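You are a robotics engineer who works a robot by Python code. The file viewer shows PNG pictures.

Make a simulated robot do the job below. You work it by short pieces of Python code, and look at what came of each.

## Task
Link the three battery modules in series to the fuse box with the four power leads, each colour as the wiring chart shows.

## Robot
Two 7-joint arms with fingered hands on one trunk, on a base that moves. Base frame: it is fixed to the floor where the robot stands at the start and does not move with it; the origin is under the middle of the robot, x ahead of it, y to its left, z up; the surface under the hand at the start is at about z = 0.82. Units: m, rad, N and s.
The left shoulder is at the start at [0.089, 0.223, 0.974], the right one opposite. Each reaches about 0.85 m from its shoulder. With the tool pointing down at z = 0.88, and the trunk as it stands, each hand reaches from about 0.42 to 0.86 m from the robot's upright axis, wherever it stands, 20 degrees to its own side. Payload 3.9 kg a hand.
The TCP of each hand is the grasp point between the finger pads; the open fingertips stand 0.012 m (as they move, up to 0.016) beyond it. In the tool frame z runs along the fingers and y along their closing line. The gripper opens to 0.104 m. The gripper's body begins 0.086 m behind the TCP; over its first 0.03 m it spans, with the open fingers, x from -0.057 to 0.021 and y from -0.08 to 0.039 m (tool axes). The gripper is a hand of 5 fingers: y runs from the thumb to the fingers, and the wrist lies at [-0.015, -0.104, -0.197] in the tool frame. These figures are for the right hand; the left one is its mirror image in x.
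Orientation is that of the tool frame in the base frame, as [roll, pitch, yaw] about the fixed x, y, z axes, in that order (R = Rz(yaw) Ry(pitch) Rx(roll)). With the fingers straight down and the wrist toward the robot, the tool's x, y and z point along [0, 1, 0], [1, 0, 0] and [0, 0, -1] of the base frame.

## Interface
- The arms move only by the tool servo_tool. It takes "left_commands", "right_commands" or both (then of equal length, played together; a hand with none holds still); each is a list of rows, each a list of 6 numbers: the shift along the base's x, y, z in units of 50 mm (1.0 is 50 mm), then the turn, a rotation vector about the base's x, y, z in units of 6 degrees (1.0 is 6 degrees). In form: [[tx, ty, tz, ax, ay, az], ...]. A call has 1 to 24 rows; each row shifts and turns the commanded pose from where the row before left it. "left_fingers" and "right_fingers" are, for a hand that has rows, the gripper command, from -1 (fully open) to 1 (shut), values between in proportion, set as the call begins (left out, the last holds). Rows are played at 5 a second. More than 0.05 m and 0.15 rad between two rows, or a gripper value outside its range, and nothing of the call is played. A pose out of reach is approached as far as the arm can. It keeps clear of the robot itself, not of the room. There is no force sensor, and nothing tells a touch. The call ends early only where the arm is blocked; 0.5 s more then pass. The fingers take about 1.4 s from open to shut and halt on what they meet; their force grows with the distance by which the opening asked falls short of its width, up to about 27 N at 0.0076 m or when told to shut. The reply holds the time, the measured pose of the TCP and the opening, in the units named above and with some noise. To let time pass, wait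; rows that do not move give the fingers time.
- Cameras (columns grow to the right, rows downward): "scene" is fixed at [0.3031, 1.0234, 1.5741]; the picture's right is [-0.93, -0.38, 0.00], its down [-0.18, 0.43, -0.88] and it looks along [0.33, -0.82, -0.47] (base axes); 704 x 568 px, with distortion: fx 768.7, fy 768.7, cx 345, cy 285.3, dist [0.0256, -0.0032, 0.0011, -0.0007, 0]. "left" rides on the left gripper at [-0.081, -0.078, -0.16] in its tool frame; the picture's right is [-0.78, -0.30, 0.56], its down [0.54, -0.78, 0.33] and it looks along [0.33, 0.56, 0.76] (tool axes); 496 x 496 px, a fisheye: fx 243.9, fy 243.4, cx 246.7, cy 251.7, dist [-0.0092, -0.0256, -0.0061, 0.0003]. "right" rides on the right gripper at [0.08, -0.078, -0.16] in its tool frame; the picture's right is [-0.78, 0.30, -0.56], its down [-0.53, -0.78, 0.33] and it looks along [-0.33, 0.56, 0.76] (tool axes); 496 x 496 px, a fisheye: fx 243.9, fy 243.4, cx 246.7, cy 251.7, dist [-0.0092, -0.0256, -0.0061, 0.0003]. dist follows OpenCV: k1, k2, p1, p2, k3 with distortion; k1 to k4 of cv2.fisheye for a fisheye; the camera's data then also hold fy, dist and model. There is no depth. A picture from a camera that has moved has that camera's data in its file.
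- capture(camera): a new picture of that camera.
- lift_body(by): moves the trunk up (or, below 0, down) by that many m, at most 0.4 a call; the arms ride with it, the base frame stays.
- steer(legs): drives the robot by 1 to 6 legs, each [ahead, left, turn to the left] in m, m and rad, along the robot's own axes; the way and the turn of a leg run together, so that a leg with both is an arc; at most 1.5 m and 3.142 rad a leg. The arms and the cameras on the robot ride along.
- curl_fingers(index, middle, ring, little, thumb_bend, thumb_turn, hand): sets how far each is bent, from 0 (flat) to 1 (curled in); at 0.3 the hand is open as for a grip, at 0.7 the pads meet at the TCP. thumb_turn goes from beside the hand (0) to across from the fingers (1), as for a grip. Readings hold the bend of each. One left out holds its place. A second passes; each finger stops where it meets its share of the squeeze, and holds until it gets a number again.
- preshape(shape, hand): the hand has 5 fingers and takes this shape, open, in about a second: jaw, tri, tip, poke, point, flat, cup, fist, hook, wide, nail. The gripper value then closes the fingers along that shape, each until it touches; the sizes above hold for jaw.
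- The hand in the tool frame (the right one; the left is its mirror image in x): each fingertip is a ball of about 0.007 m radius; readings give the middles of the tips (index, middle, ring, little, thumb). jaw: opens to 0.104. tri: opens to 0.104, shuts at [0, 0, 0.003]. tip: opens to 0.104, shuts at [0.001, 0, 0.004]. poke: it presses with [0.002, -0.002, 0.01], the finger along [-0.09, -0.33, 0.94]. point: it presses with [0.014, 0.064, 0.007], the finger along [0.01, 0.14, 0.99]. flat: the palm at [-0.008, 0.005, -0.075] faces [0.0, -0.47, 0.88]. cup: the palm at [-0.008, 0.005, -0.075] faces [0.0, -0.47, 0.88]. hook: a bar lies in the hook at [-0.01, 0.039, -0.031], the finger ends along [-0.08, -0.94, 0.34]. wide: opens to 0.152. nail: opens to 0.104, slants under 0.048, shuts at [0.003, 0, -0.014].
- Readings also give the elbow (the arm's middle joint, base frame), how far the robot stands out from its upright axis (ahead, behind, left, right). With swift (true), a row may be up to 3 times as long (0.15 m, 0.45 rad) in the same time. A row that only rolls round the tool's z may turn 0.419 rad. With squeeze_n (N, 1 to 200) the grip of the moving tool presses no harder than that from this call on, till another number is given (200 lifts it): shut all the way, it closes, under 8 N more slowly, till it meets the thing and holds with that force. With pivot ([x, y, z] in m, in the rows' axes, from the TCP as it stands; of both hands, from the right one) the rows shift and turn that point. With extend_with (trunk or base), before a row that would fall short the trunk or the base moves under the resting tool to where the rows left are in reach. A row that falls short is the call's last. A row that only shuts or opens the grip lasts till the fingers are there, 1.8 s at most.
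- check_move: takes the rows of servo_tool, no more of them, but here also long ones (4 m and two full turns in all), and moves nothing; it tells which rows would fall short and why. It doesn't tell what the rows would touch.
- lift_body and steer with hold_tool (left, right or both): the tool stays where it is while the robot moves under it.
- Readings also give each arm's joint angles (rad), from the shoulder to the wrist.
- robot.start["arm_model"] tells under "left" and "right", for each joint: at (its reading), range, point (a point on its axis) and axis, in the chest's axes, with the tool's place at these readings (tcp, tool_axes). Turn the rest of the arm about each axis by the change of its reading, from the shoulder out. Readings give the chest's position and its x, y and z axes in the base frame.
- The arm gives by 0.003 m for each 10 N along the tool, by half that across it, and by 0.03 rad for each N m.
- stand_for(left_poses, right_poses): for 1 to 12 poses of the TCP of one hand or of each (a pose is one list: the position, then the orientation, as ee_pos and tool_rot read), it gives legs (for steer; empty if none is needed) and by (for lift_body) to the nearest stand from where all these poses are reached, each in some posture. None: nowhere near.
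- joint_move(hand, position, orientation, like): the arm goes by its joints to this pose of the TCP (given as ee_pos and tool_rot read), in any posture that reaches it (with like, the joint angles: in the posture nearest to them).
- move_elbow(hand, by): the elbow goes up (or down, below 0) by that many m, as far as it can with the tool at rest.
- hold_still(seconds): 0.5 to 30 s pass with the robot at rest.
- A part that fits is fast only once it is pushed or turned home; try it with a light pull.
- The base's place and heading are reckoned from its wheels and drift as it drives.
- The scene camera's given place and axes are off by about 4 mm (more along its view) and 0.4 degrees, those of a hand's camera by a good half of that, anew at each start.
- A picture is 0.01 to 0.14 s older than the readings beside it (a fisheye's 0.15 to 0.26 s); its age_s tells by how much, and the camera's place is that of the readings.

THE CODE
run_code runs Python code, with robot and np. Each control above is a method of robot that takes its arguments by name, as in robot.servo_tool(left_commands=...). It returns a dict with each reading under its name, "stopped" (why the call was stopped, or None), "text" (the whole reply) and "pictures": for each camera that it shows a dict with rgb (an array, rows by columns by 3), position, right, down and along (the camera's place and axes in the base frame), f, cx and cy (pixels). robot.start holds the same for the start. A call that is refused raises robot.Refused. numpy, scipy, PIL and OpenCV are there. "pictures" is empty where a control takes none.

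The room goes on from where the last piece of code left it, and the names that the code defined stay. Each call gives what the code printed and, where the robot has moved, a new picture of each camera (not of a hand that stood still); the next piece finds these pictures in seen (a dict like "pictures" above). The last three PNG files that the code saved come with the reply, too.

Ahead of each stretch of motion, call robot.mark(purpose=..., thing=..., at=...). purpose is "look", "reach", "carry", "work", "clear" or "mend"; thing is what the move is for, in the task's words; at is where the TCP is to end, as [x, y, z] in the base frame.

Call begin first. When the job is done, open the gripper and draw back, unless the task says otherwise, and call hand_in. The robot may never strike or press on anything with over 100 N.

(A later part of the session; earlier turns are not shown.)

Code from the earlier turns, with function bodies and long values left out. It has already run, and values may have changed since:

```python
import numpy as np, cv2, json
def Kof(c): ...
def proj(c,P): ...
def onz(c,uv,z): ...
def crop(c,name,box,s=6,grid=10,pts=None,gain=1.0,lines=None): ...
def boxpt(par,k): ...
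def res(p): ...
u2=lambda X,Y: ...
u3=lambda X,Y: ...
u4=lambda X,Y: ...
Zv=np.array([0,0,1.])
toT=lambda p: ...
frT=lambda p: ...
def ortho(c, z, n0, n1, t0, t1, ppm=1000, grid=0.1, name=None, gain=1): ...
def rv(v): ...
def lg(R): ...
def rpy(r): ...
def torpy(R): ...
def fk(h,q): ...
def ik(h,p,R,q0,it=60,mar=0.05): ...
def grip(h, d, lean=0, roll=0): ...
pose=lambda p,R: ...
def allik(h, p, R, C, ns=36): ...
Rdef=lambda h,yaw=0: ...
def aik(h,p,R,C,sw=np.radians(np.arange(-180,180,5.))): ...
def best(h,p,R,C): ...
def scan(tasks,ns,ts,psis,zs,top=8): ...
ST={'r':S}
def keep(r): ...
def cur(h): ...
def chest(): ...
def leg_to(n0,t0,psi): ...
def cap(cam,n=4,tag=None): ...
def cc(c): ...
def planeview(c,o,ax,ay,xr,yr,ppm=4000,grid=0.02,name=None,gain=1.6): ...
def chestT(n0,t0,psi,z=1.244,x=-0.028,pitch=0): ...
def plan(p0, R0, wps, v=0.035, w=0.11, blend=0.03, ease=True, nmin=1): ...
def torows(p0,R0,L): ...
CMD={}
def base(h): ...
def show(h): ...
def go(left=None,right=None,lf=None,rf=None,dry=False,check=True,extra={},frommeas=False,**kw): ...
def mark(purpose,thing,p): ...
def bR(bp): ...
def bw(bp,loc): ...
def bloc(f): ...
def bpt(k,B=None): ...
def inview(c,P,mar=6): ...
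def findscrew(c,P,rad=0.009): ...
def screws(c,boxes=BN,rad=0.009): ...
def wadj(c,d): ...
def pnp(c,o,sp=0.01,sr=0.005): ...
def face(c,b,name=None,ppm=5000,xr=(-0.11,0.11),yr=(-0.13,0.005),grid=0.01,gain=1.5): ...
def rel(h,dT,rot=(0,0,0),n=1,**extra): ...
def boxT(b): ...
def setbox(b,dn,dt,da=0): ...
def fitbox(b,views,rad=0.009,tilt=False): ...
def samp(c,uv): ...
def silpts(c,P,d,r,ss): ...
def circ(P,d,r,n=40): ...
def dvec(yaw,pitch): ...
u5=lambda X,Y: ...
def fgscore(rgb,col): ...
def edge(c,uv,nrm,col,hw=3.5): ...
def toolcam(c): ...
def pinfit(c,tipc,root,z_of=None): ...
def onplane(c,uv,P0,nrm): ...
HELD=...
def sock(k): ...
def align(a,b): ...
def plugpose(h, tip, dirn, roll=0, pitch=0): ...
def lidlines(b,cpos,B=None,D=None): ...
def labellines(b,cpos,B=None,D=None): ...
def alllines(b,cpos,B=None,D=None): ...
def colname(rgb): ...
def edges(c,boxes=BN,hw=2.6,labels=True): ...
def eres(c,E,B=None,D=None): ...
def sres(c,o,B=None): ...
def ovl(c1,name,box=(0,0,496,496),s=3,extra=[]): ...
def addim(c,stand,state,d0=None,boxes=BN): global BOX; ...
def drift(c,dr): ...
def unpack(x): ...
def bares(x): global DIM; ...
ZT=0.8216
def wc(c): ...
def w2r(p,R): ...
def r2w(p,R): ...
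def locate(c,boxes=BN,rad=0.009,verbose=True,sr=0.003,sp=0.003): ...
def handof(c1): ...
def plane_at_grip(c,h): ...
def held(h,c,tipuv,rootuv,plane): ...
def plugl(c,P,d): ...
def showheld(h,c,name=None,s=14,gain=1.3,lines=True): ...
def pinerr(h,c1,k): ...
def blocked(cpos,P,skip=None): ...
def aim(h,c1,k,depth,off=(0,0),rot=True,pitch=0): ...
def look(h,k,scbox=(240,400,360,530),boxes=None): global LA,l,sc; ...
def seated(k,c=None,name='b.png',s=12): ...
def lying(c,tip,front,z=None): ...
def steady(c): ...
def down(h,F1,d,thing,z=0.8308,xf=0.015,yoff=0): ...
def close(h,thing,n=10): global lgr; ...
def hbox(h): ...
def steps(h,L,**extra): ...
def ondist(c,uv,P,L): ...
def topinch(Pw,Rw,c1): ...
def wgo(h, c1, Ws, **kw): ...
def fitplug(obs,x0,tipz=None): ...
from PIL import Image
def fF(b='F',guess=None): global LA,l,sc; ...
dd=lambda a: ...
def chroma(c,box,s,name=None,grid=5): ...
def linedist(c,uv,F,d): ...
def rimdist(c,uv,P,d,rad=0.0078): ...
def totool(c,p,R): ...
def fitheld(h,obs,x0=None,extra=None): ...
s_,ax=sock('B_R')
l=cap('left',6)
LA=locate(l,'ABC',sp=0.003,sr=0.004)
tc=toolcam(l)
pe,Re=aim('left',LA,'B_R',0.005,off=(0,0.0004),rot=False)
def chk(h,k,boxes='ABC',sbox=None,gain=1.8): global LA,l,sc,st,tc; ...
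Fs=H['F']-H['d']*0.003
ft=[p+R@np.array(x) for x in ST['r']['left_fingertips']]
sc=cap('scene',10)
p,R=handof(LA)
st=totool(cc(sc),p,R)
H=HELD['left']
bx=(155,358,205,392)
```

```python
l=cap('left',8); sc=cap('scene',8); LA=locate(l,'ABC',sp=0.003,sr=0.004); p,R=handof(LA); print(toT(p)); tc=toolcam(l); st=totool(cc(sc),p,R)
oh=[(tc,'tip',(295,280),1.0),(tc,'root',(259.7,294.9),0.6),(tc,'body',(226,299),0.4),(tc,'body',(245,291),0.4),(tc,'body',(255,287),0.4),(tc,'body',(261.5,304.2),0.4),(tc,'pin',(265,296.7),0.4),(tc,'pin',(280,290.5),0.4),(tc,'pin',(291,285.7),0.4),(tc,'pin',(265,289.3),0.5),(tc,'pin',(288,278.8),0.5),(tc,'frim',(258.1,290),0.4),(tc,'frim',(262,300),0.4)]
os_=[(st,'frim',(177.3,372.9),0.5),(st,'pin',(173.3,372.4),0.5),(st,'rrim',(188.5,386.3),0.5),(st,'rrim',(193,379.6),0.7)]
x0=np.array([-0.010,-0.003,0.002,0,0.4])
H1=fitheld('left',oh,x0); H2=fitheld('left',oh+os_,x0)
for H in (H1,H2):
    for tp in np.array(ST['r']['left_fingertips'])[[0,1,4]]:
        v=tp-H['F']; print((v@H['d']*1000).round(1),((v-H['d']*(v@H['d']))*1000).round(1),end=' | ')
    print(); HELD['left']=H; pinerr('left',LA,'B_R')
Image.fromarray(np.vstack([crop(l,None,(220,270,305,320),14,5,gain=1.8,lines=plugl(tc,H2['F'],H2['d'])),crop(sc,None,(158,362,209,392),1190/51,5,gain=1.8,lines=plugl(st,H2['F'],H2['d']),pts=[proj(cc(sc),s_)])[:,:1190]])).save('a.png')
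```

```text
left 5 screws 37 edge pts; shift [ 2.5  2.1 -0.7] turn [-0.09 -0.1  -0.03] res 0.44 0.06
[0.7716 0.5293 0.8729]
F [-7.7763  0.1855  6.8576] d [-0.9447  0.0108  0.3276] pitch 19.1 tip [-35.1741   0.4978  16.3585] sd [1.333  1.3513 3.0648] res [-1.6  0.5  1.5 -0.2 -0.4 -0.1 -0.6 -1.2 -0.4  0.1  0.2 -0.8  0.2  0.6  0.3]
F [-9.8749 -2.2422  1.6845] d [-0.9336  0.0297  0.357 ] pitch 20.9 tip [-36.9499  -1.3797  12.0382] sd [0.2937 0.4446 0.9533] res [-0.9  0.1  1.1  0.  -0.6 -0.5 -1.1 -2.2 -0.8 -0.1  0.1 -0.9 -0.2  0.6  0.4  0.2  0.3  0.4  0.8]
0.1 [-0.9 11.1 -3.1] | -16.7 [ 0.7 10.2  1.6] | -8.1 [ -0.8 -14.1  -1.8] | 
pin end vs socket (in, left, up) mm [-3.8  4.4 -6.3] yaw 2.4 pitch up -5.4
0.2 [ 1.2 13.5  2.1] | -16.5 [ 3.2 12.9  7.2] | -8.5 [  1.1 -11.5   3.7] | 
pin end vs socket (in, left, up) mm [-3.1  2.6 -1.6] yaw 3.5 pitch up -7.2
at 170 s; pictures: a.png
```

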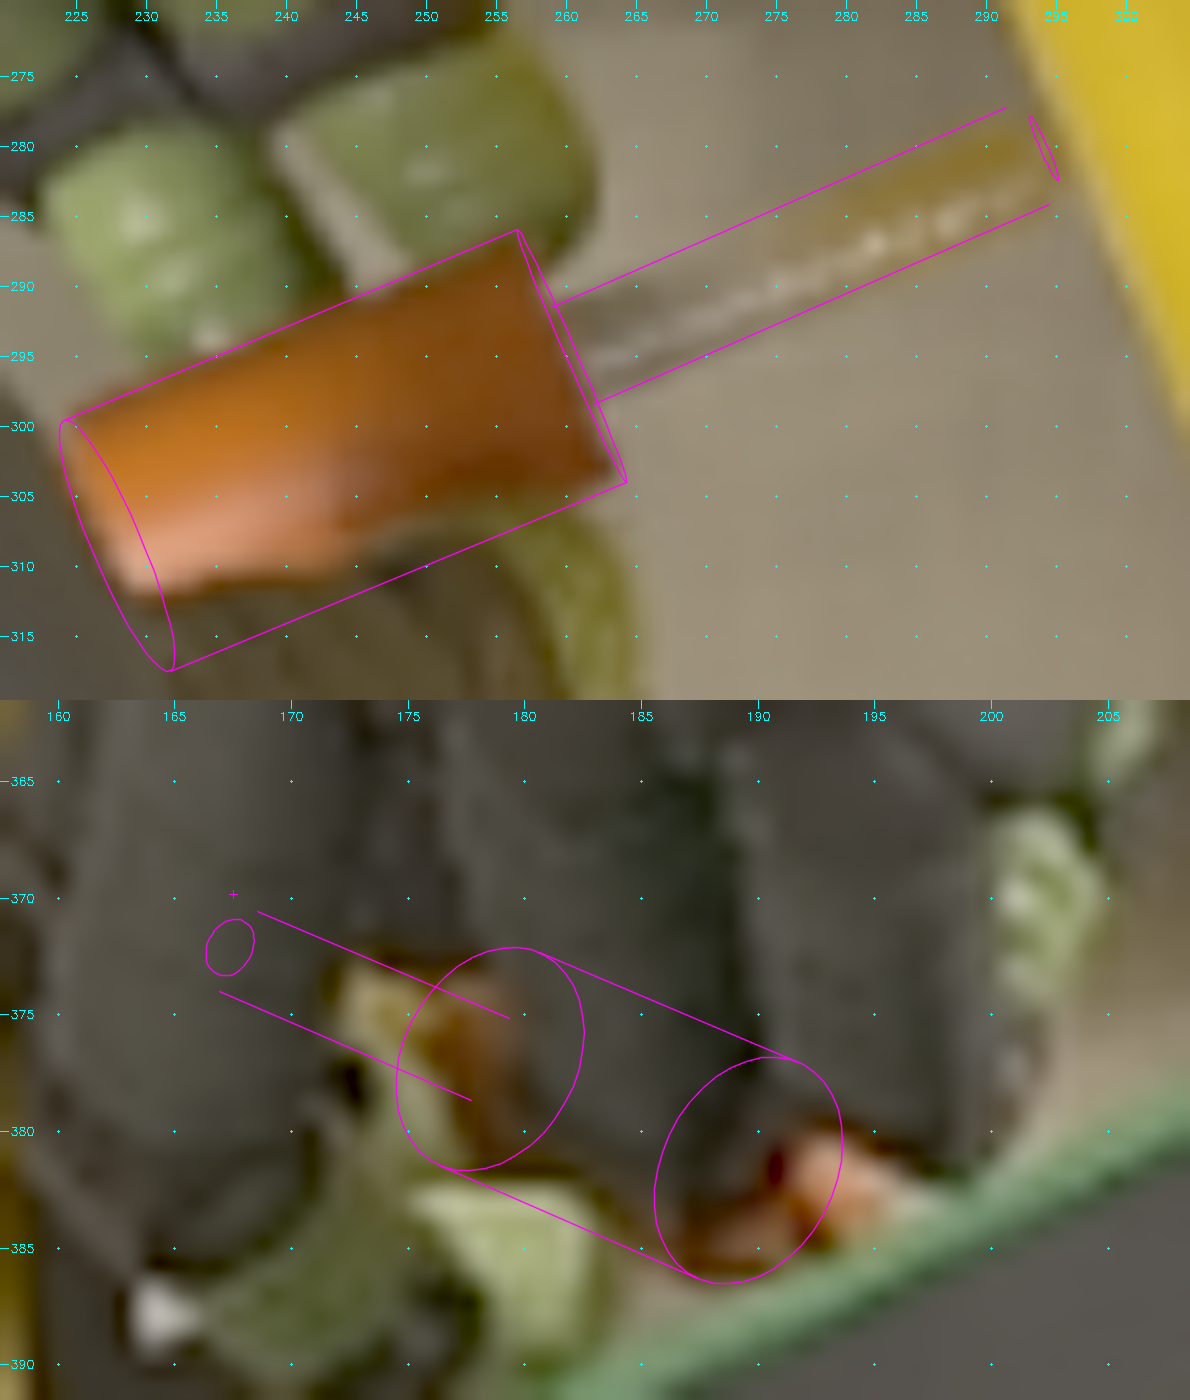

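```python
pe,Re=aim('left',LA,'B_R',-0.005,off=(0,0),rot=True,pitch=1.0)
print(toT(pe-CMD['left'][0])*1000, np.degrees(toT(lg(Re@CMD['left'][1].T))))
go(left=[(pe,Re)],v=0.003,w=0.04,ease=False)
def two(h,k,sbx,boxes='ABC'):
    global l,sc,LA,tc,st
    print(ST['r'][h+'_fingertips'])
    l=cap(h,8); sc=cap('scene',8); LA=locate(l,boxes,sp=0.003,sr=0.004); pinerr(h,LA,k); p,R=handof(LA); H=HELD[h]; s_=sock(k)[0]
    tc=toolcam(l); st=totool(cc(sc),p,R); bx=(220,265,310,320) if h=='left' else (183,265,273,320)
    Image.fromarray(np.vstack([crop(l,None,bx,13,5,gain=1.8),crop(l,None,bx,13,5,gain=1.8,lines=plugl(tc,H['F'],H['d']),pts=[proj(LA,s_)])])).save('a.png')
    Image.fromarray(np.vstack([crop(sc,None,sbx,22,5,gain=1.8),crop(sc,None,sbx,22,5,gain=1.8,lines=plugl(st,H['F'],H['d']),pts=[proj(cc(sc),s_)])])).save('b.png')
two('left','B_R',(155,358,205,392))
```

```text
[-1.935  -0.2267 -2.5379] [-0.0255 -6.1716 -3.4629]
t=170.9 left T=[0.7612 0.5281 0.8712] w=0.0109 q=[1.47, 0.784, -2.035, 1.679, 0.803, -1.473, 2.824] elb=[0.5156 0.6285 1.2027] err_mm=[-0.2 -0.1  1.2] err_deg=[-0.19  0.2  -0.04]
[[-0.0088, 0.0113, 0.0038], [0.009, 0.0103, 0.0035], [0.0247, -0.0048, -0.0659], [0.0365, -0.0056, -0.0709], [0.0006, -0.0138, 0.0033]]
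left 5 screws 34 edge pts; shift [1.9 1.7 1.4] turn [ 0.12 -0.01  0.  ] res 0.54 0.12
pin end vs socket (in, left, up) mm [-5.8 -0.7  0.9] yaw -0.2 pitch up -1.0
at 175 s; pictures: scene, left, a.png, b.png
```

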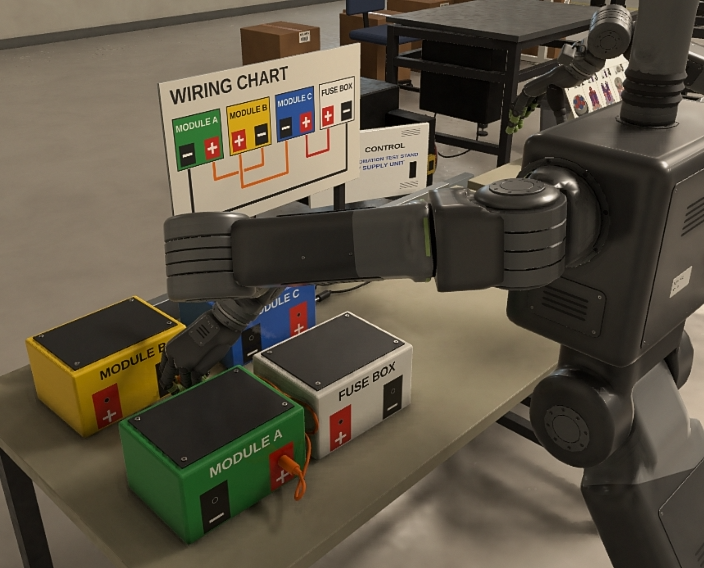

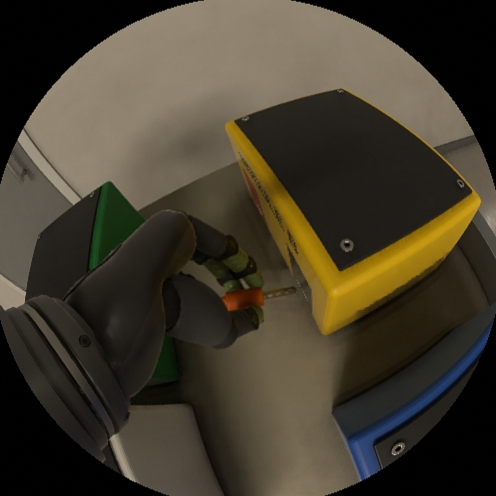

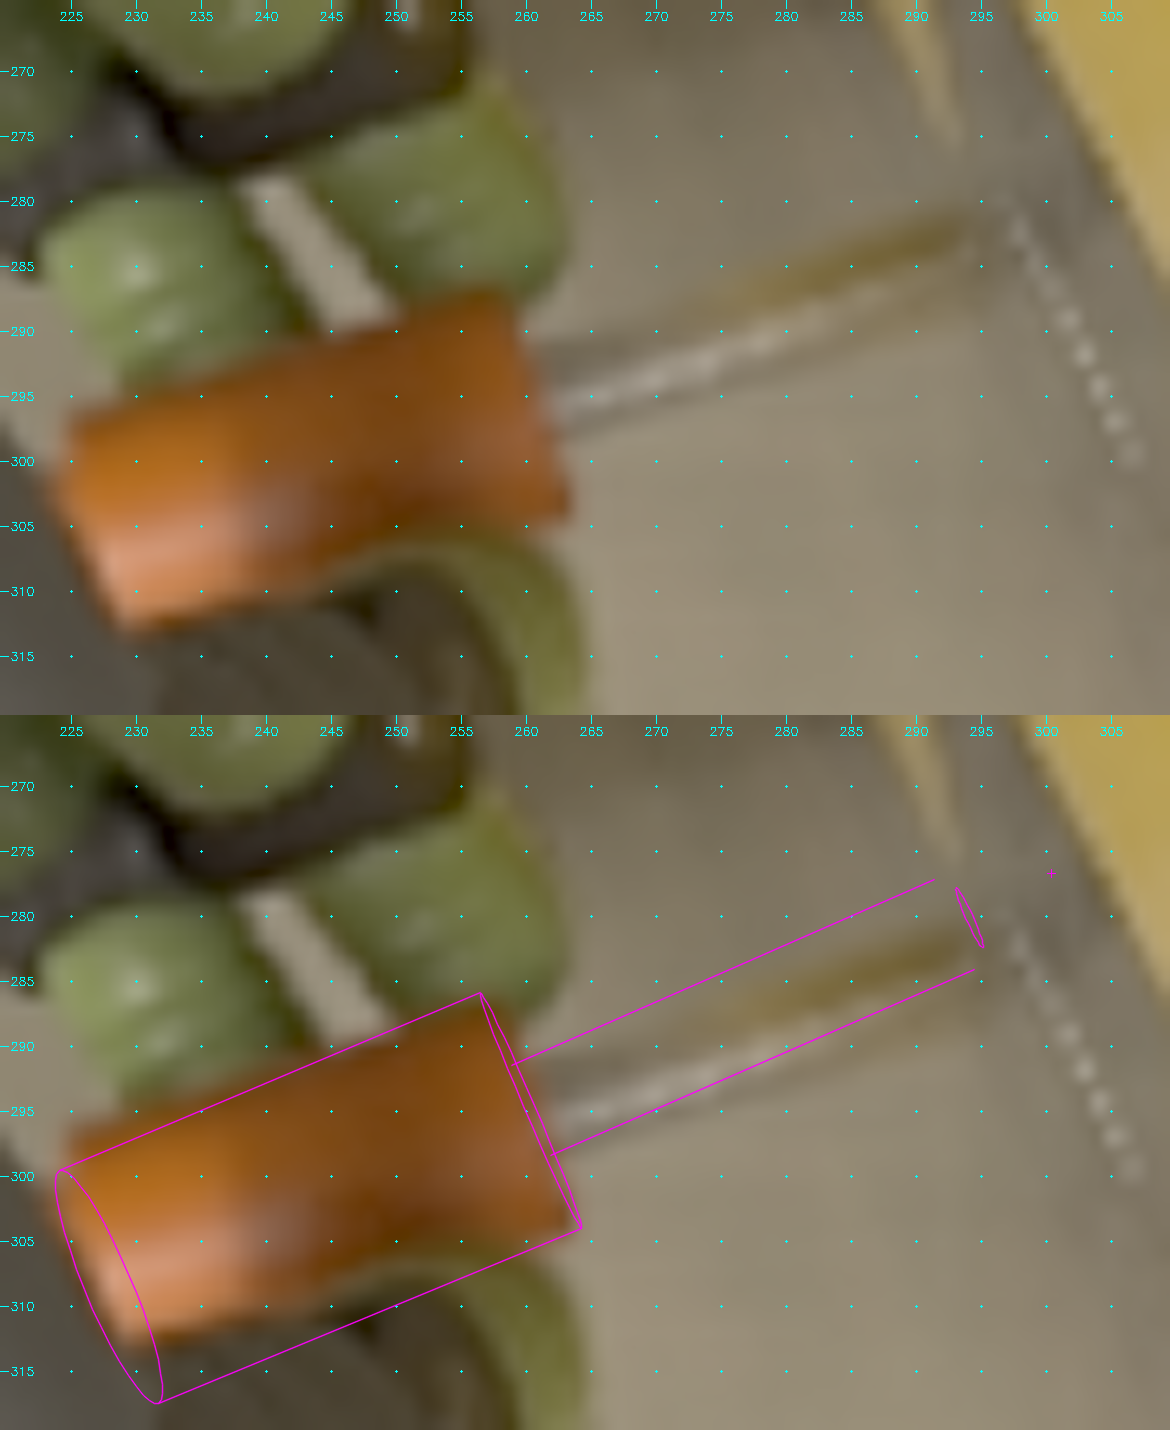

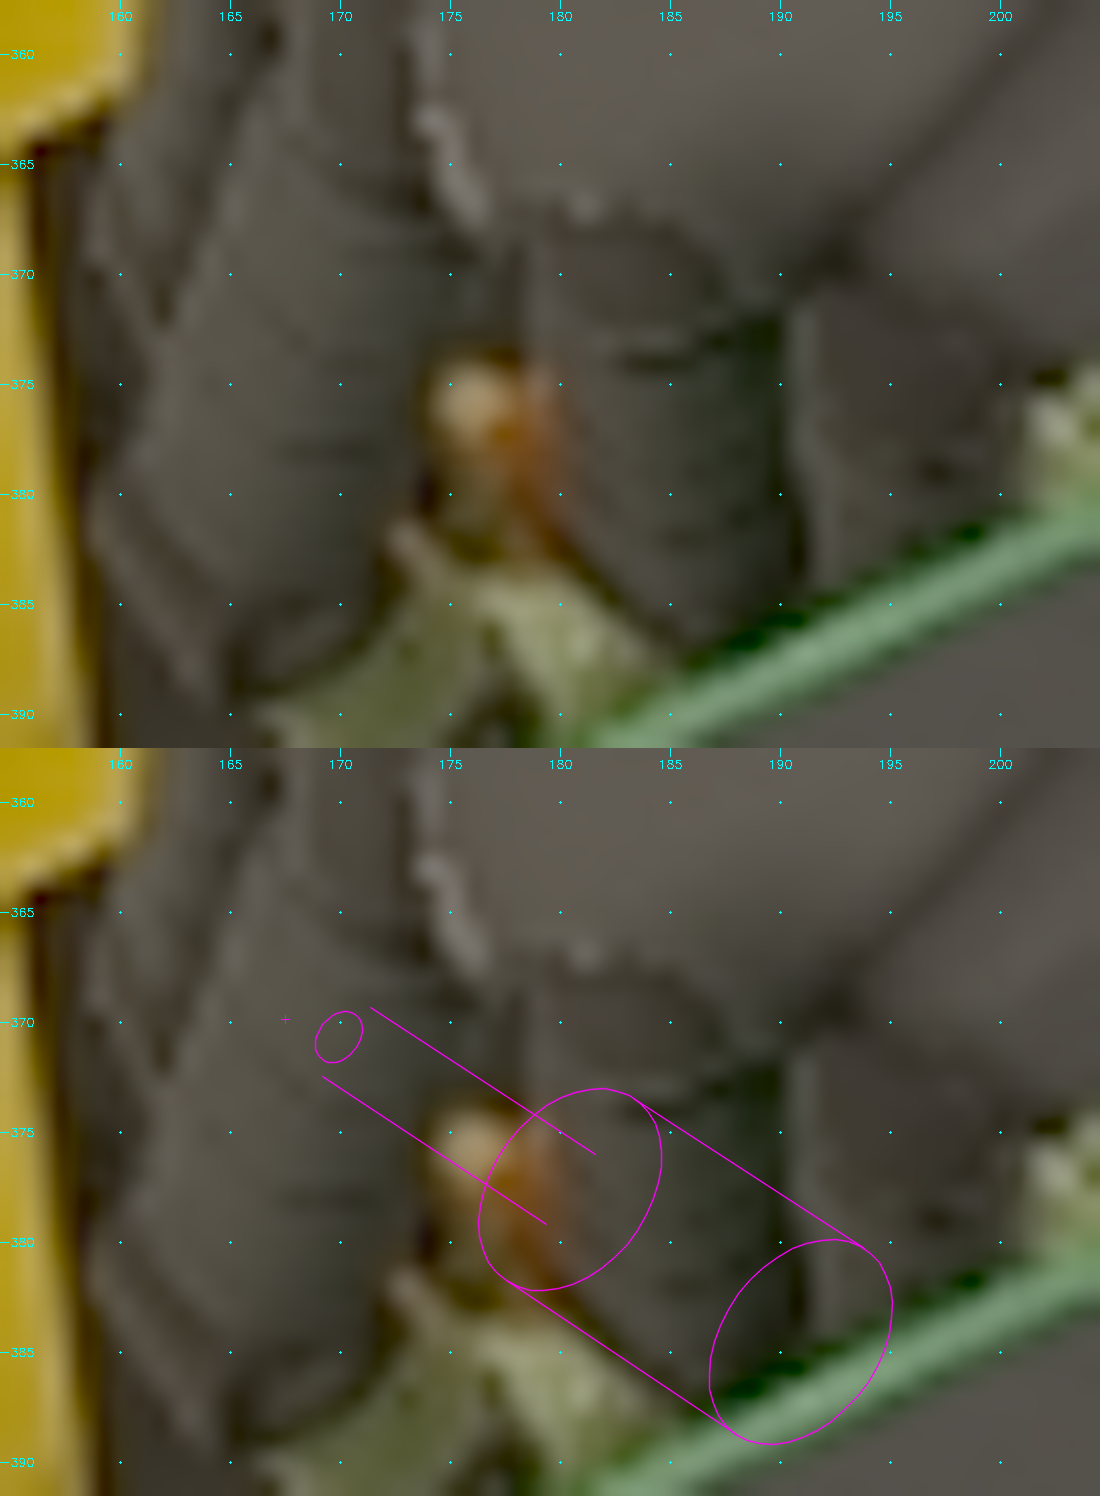

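```python
l0=l; l=cap('left',8); sc=cap('scene',8)
bx=(215,265,310,325)
Image.fromarray(np.vstack([crop(l0,None,bx,12,5,gain=1.8),crop(l,None,bx,12,5,gain=1.8)])).save('a.png')
crop(sc,'b.png',(140,320,340,510),6,0,gain=1.6)
print(np.abs(l['rgb'].astype(float)-l0['rgb'])[270:315,220:300].mean())
```

```text
7.630277777777778
at 175 s; pictures: a.png, b.png
```

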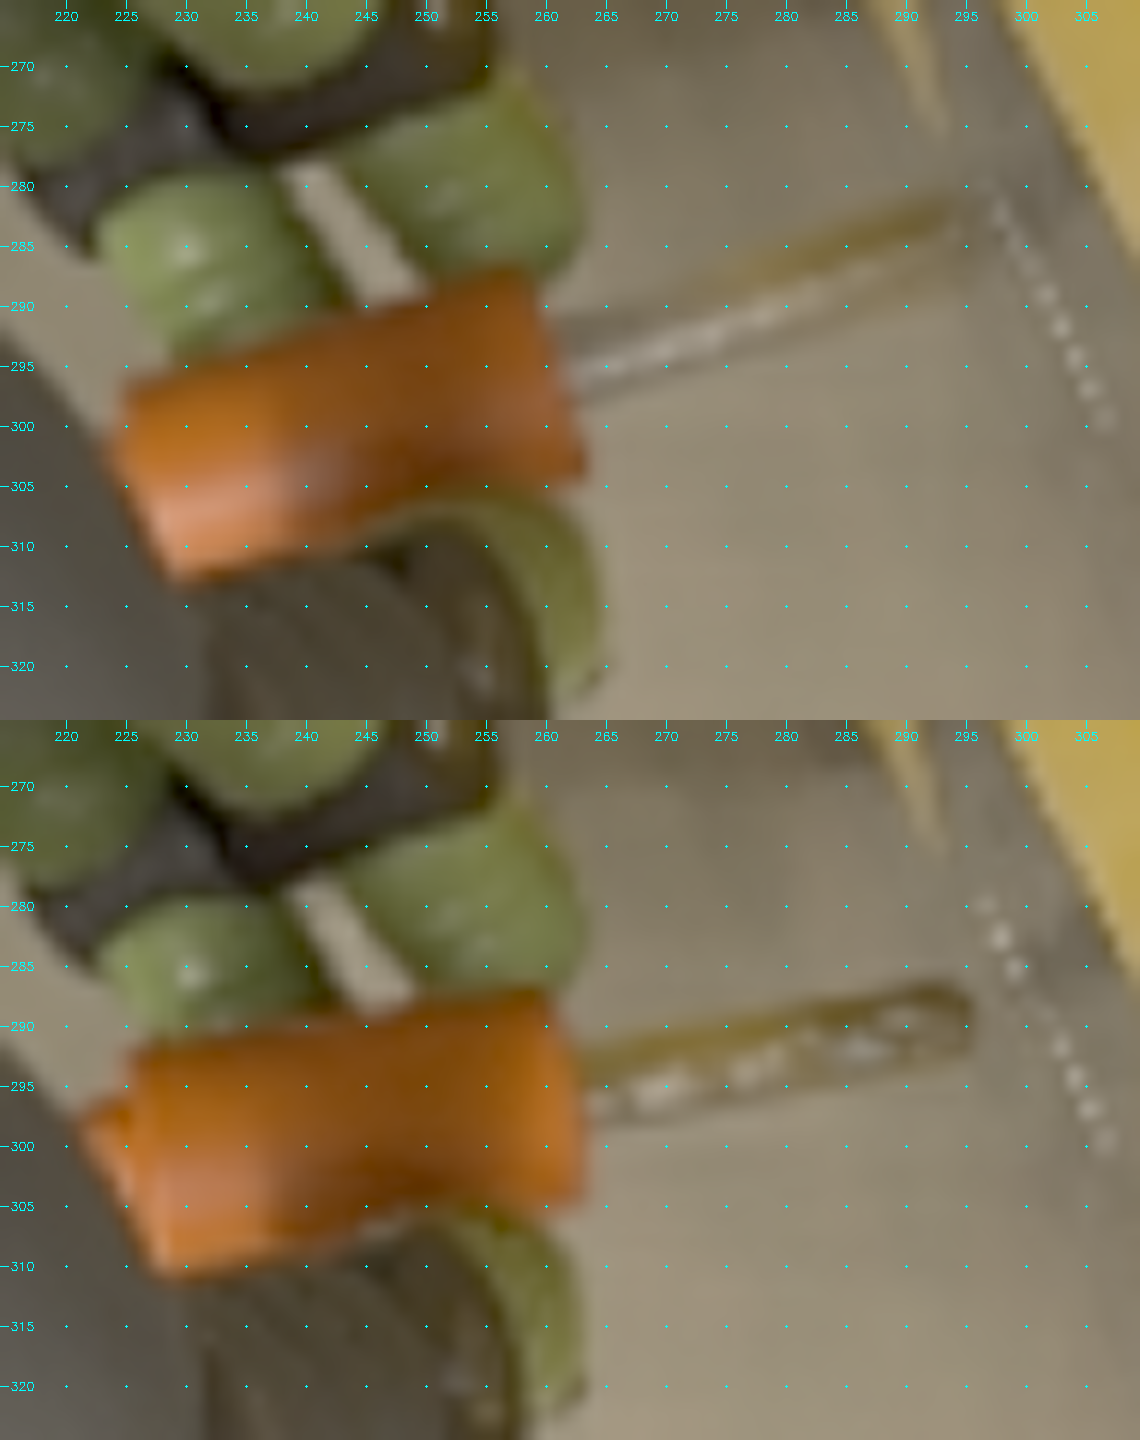

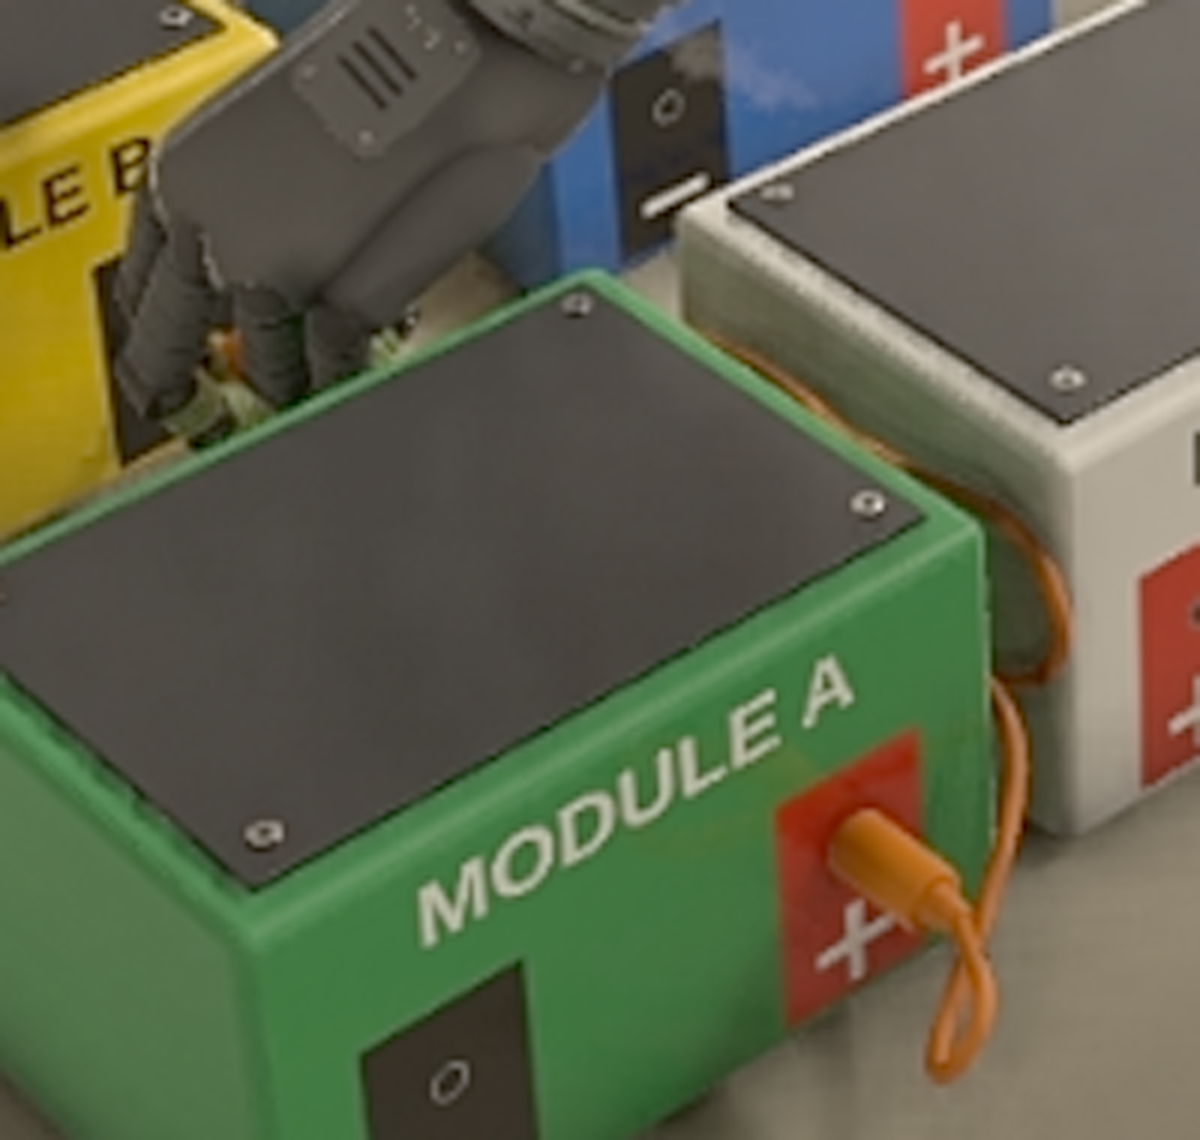

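```python
Rg=grip('left',dd(8),2,2); pe=frT([0.741,0.521,0.834])
mark('mend','orange lead',pe)
go(left=[(frT([0.748,0.524,0.856]),grip('left',dd(3),8,1)),(pe,Rg)],v=0.010,w=0.10,blend=0.006,ease=False,lf=1.0,extra=dict(squeeze_n=4))
keep(robot.servo_tool(left_commands=[[0]*6]*2,left_fingers=0.40)); show('left')
l=cap('left',4); print(ST['r']['left_fingertips']); crop(l,'a.png',(200,250,320,335),10,5,gain=1.7)
```

```text
t=176.2 left T=[0.7411 0.5207 0.8357] w=0.0072 q=[1.389, 0.616, -1.97, 1.374, 1.115, -1.607, 2.632] elb=[0.5418 0.5828 1.1804] err_mm=[ 0.1 -0.3  1.7] err_deg=[-0.42  0.4   0.13]
t=177.4 left T=[0.7413 0.5209 0.8359] w=0.0306 q=[1.389, 0.616, -1.97, 1.375, 1.114, -1.607, 2.634] elb=[0.5418 0.5828 1.1804] err_mm=[ 0.3 -0.1  1.9] err_deg=[-0.45  0.16  0.18]
[[-0.0076, 0.0229, 0.0043], [0.008, 0.0232, 0.0041], [0.0247, -0.007, -0.055], [0.036, -0.0084, -0.0617], [-0.0002, -0.0245, 0.0033]]
at 177 s; pictures: scene, left, a.png
```

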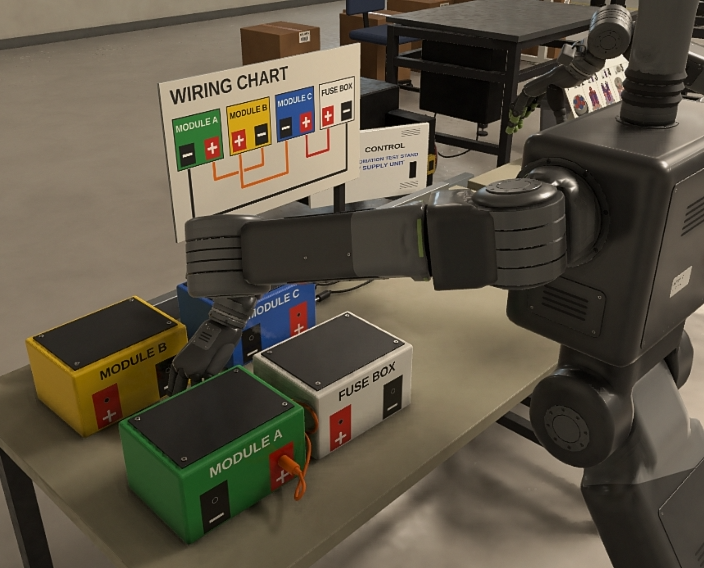

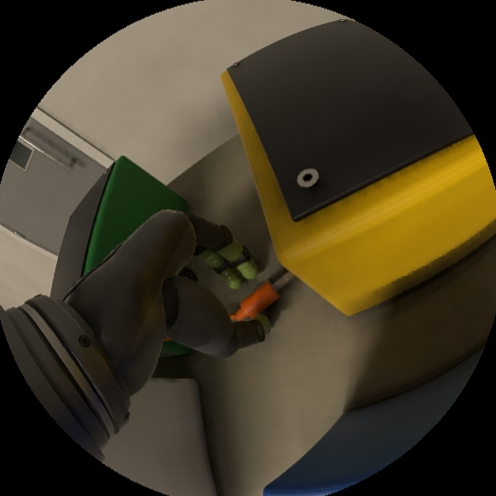

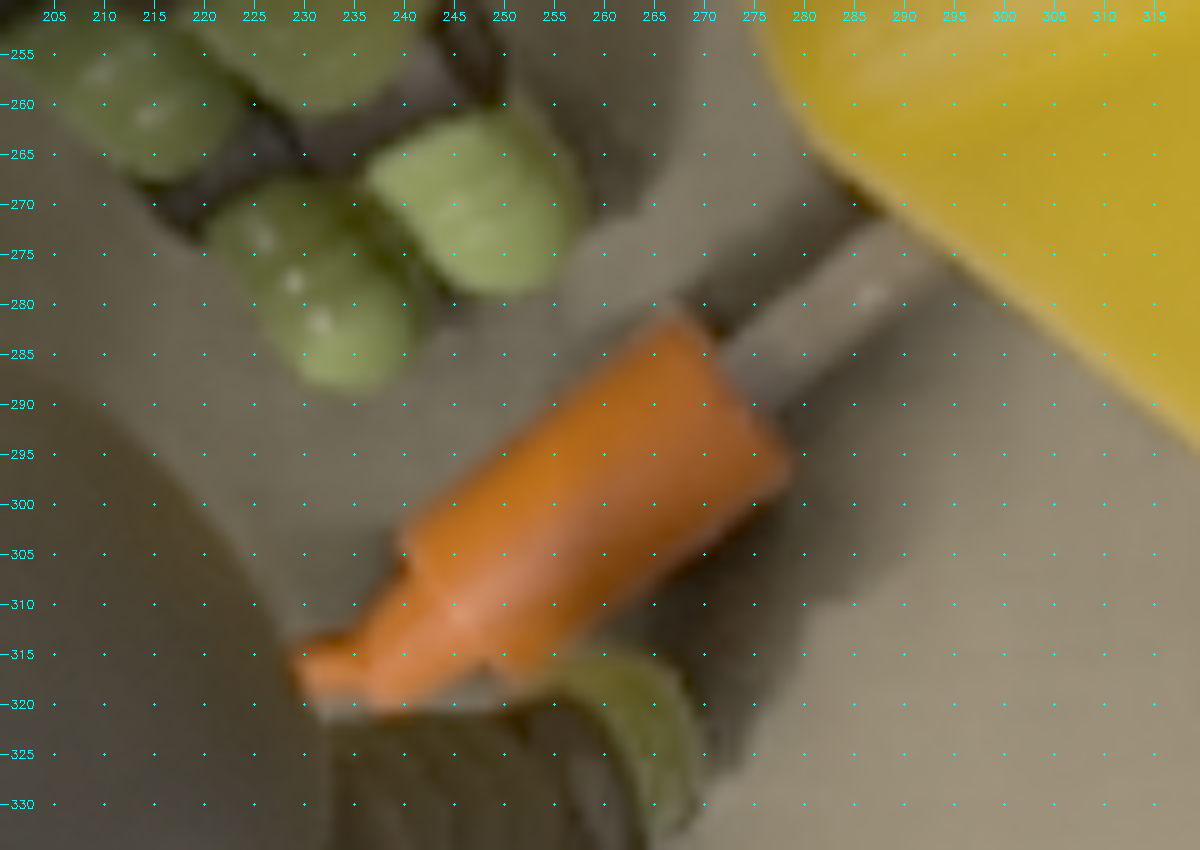

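```python
l=cap('left',8); tc=toolcam(l)
oh=[(tc,'root',(273.2,288.5),0.7),(tc,'rear',(245.5,311),1.0),(tc,'body',(241,302.7),0.4),(tc,'body',(255,291),0.4),(tc,'body',(265,282),0.4),(tc,'body',(258,313),0.4),(tc,'body',(276,299.3),0.4),(tc,'pin',(275,281.7),0.5),(tc,'pin',(286,272.2),0.5),(tc,'pin',(280,288.5),0.5),(tc,'pin',(293,277.5),0.5),(tc,'frim',(271.3,283.7),0.4),(tc,'frim',(277.5,293),0.4),(tc,'rrim',(240.3,306),0.5),(tc,'rrim',(248,316.3),0.5)]
pl=plane_at_grip(l,'left'); print(pl)
tipz=lambda F,d:[min(((F+d*0.028-pl[0])@pl[1]+0.0048),(F-pl[0])@pl[1])/0.0007]
H1=fitheld('left',oh,np.array([-0.02,-0.002,0.004,0.1,0.1])); H2=fitheld('left',oh,np.array([-0.02,-0.002,0.004,0.1,0.1]),extra=tipz)
for H in (H1,H2): print([round(((H['F']+H['d']*s-pl[0])@pl[1])*1000,1) for s in (0.028,0,-0.028)])
Image.fromarray(np.vstack([crop(l,None,(220,265,305,330),12,5,gain=1.8),crop(l,None,(220,265,305,330),12,5,gain=1.8,lines=plugl(tc,H2['F'],H2['d']))])).save('a.png')
```

```text
(array([ 0.0002, -0.0002,  0.0065]), array([-0.031 ,  0.0276, -0.9991]))
F [-20.7445  -2.0559   4.0064] d [-0.9765  0.2039  0.0702] pitch 4.0 tip [-49.062    3.8583   6.0412] sd [0.7989 1.3735 2.6161] res [-0.3  0.3  0.9 -0.7 -0.9 -0.5  0.8 -0.9  0.4  0.5  0.9  1.   0.7  1.2  1.4  0.3  0.1]
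F [-19.6036  -0.9313   6.5309] d [-0.9775  0.2004  0.0653] pitch 3.7 tip [-47.9519   4.8815   8.4241] sd [0.5041 1.1762 2.0843] res [-0.6  0.5  1.1 -0.9 -0.6 -0.2  1.2 -0.4  0.8  0.6  1.   1.1  0.8  1.7  0.8  0.4  0.7  0.7]
[np.float64(2.1), np.float64(3.0), np.float64(4.0)]
[np.float64(-0.3), np.float64(0.5), np.float64(1.3)]
at 177 s; pictures: a.png
```

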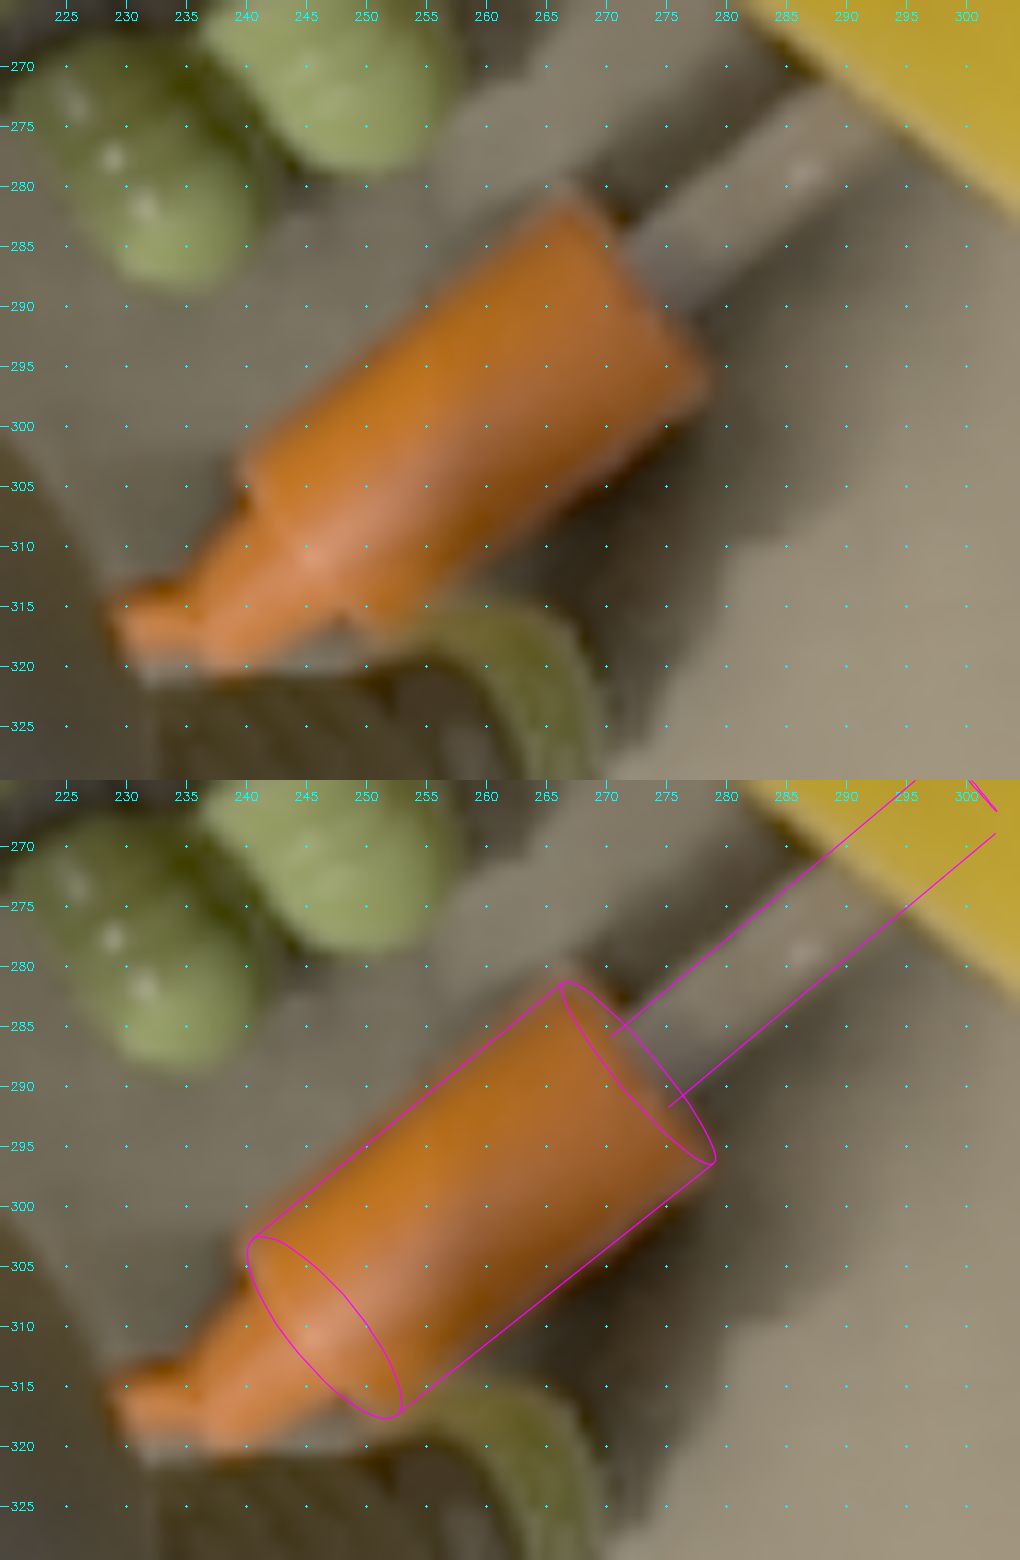

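```python
ls=steady(l)
Fr=onz(ls,(273.2,288.5),ZT+0.0077); Rr=onz(ls,(245.3,310.8),ZT+0.0077+0.0046); d3=(Fr-Rr); print(np.linalg.norm(d3)); d3/=np.linalg.norm(d3)
hd=np.degrees(np.arctan2(*toT(d3)[1::-1])); print(toT(Fr),toT(d3),hd)
crop(l,'a.png',(220,265,305,330),12,5,gain=1.8,lines=plugl(ls,Fr,d3))
Rg=grip('left',dd(hd),-7,2); pg=Fr-d3*0.0132-Rg[:,2]*0.0036+Rg[:,1]*0.0015; print(toT(pg))
mark('mend','orange lead',pg)
go(left=[(pg,Rg)],v=0.004,w=0.07,ease=False)
l=cap('left',6); tc=toolcam(l); print(toT(handof(steady(l))[0]),ST['r']['left_fingertips'])
crop(l,'b.png',(220,265,305,330),12,5,gain=1.8,lines=plugl(steady(l),Fr,d3))
```

```text
0.028750509726737032
[0.7607 0.523  0.8293] [ 0.9052  0.3938 -0.16  ] 23.510703551497205
[0.7487 0.5192 0.835 ]
t=178.9 left T=[0.7488 0.5197 0.836 ] w=0.0305 q=[1.339, 0.485, -1.874, 1.004, 1.325, -1.735, 2.534] elb=[0.5568 0.5453 1.1653] err_mm=[0.1 0.4 1. ] err_deg=[-0.18  0.04  0.27]
[0.7478 0.5194 0.8365] [[-0.0076, 0.0229, 0.0043], [0.008, 0.0232, 0.0041], [0.0247, -0.007, -0.055], [0.036, -0.0084, -0.0617], [-0.0002, -0.0245, 0.0033]]
at 179 s; pictures: scene, left, a.png, b.png
```

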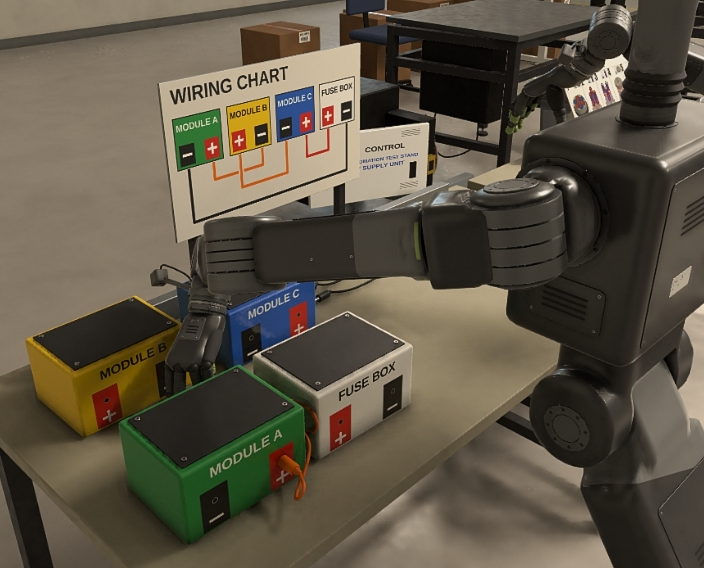

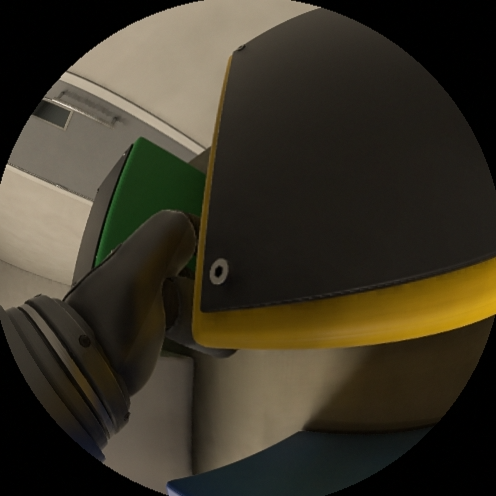

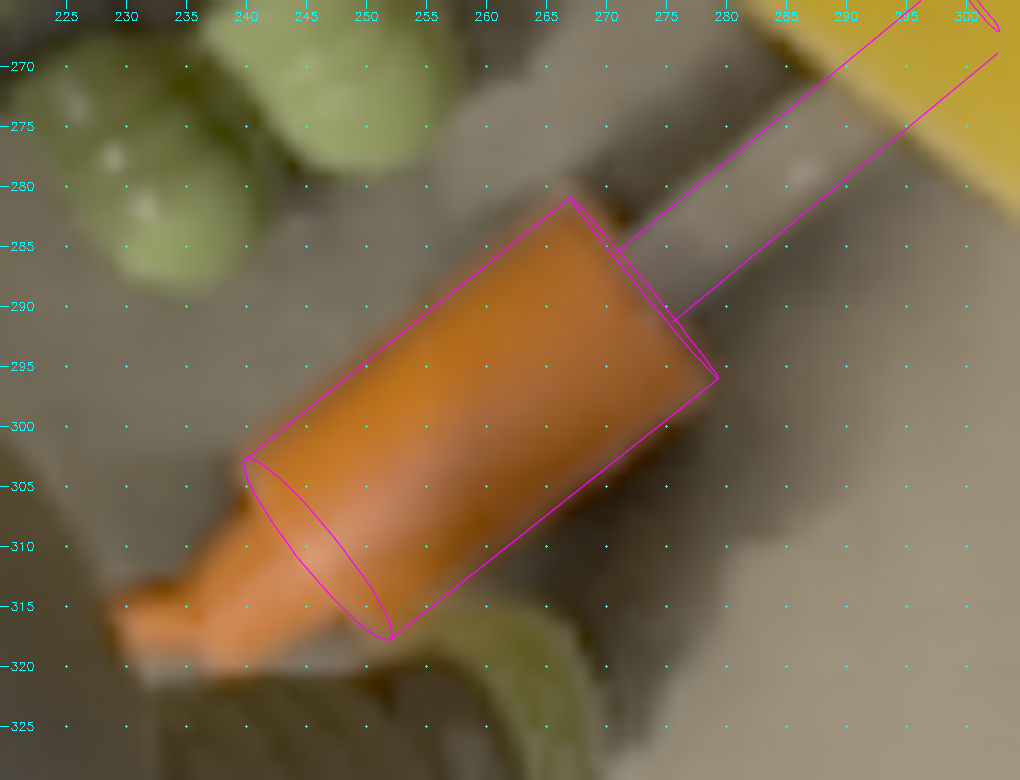

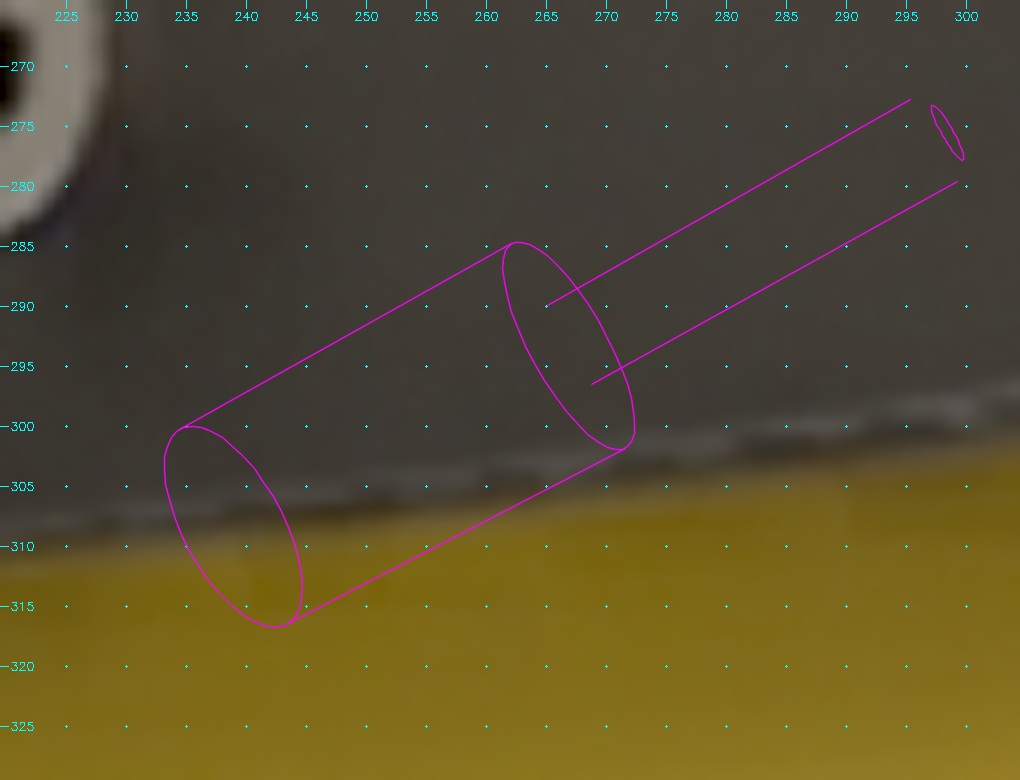

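```python
keep(robot.servo_tool(left_commands=[[0]*6]*4,left_fingers=1.0,squeeze_n=6)); show('left'); print(ST['r']['left_fingertips'])
w=ST['r']['left_gripper_width']
if w>0.008:
    pc,Rc=CMD['left']; R2=grip('left',dd(8),4,2); pe=frT([0.745,0.525,0.874])
    mark('carry','orange lead',pe)
    go(left=[(pc+Zv*0.012,Rc),(pe,R2)],v=0.013,w=0.09,blend=0.008,ease=False)
    l=cap('left',3); print(ST['r']['left_fingertips']); crop(l,'a.png',(220,265,310,325),13,5,gain=1.8)
```

```text
t=180.8 left T=[0.7489 0.52   0.8365] w=0.0082 q=[1.34, 0.487, -1.874, 1.005, 1.323, -1.735, 2.534] elb=[0.5574 0.5449 1.1642] err_mm=[0.2 0.8 1.5] err_deg=[-0.13 -0.06  0.27]
[[-0.0085, 0.0107, 0.0046], [0.0094, 0.0111, 0.0033], [0.0246, -0.0071, -0.0599], [0.0358, -0.0084, -0.0673], [0.0, -0.0148, 0.0021]]
t=182.3 left T=[0.7435 0.5256 0.875 ] w=0.0093 q=[1.452, 0.672, -1.948, 1.464, 1.105, -1.66, 2.646] elb=[0.5339 0.6014 1.205 ] err_mm=[-1.5  0.6  1. ] err_deg=[-0.31  0.    0.42]
[[-0.0085, 0.0107, 0.0046], [0.0094, 0.0094, 0.0042], [0.0259, -0.0051, -0.0649], [0.0369, -0.005, -0.0698], [0.0, -0.0148, 0.0021]]
at 182 s; pictures: scene, left, a.png
```

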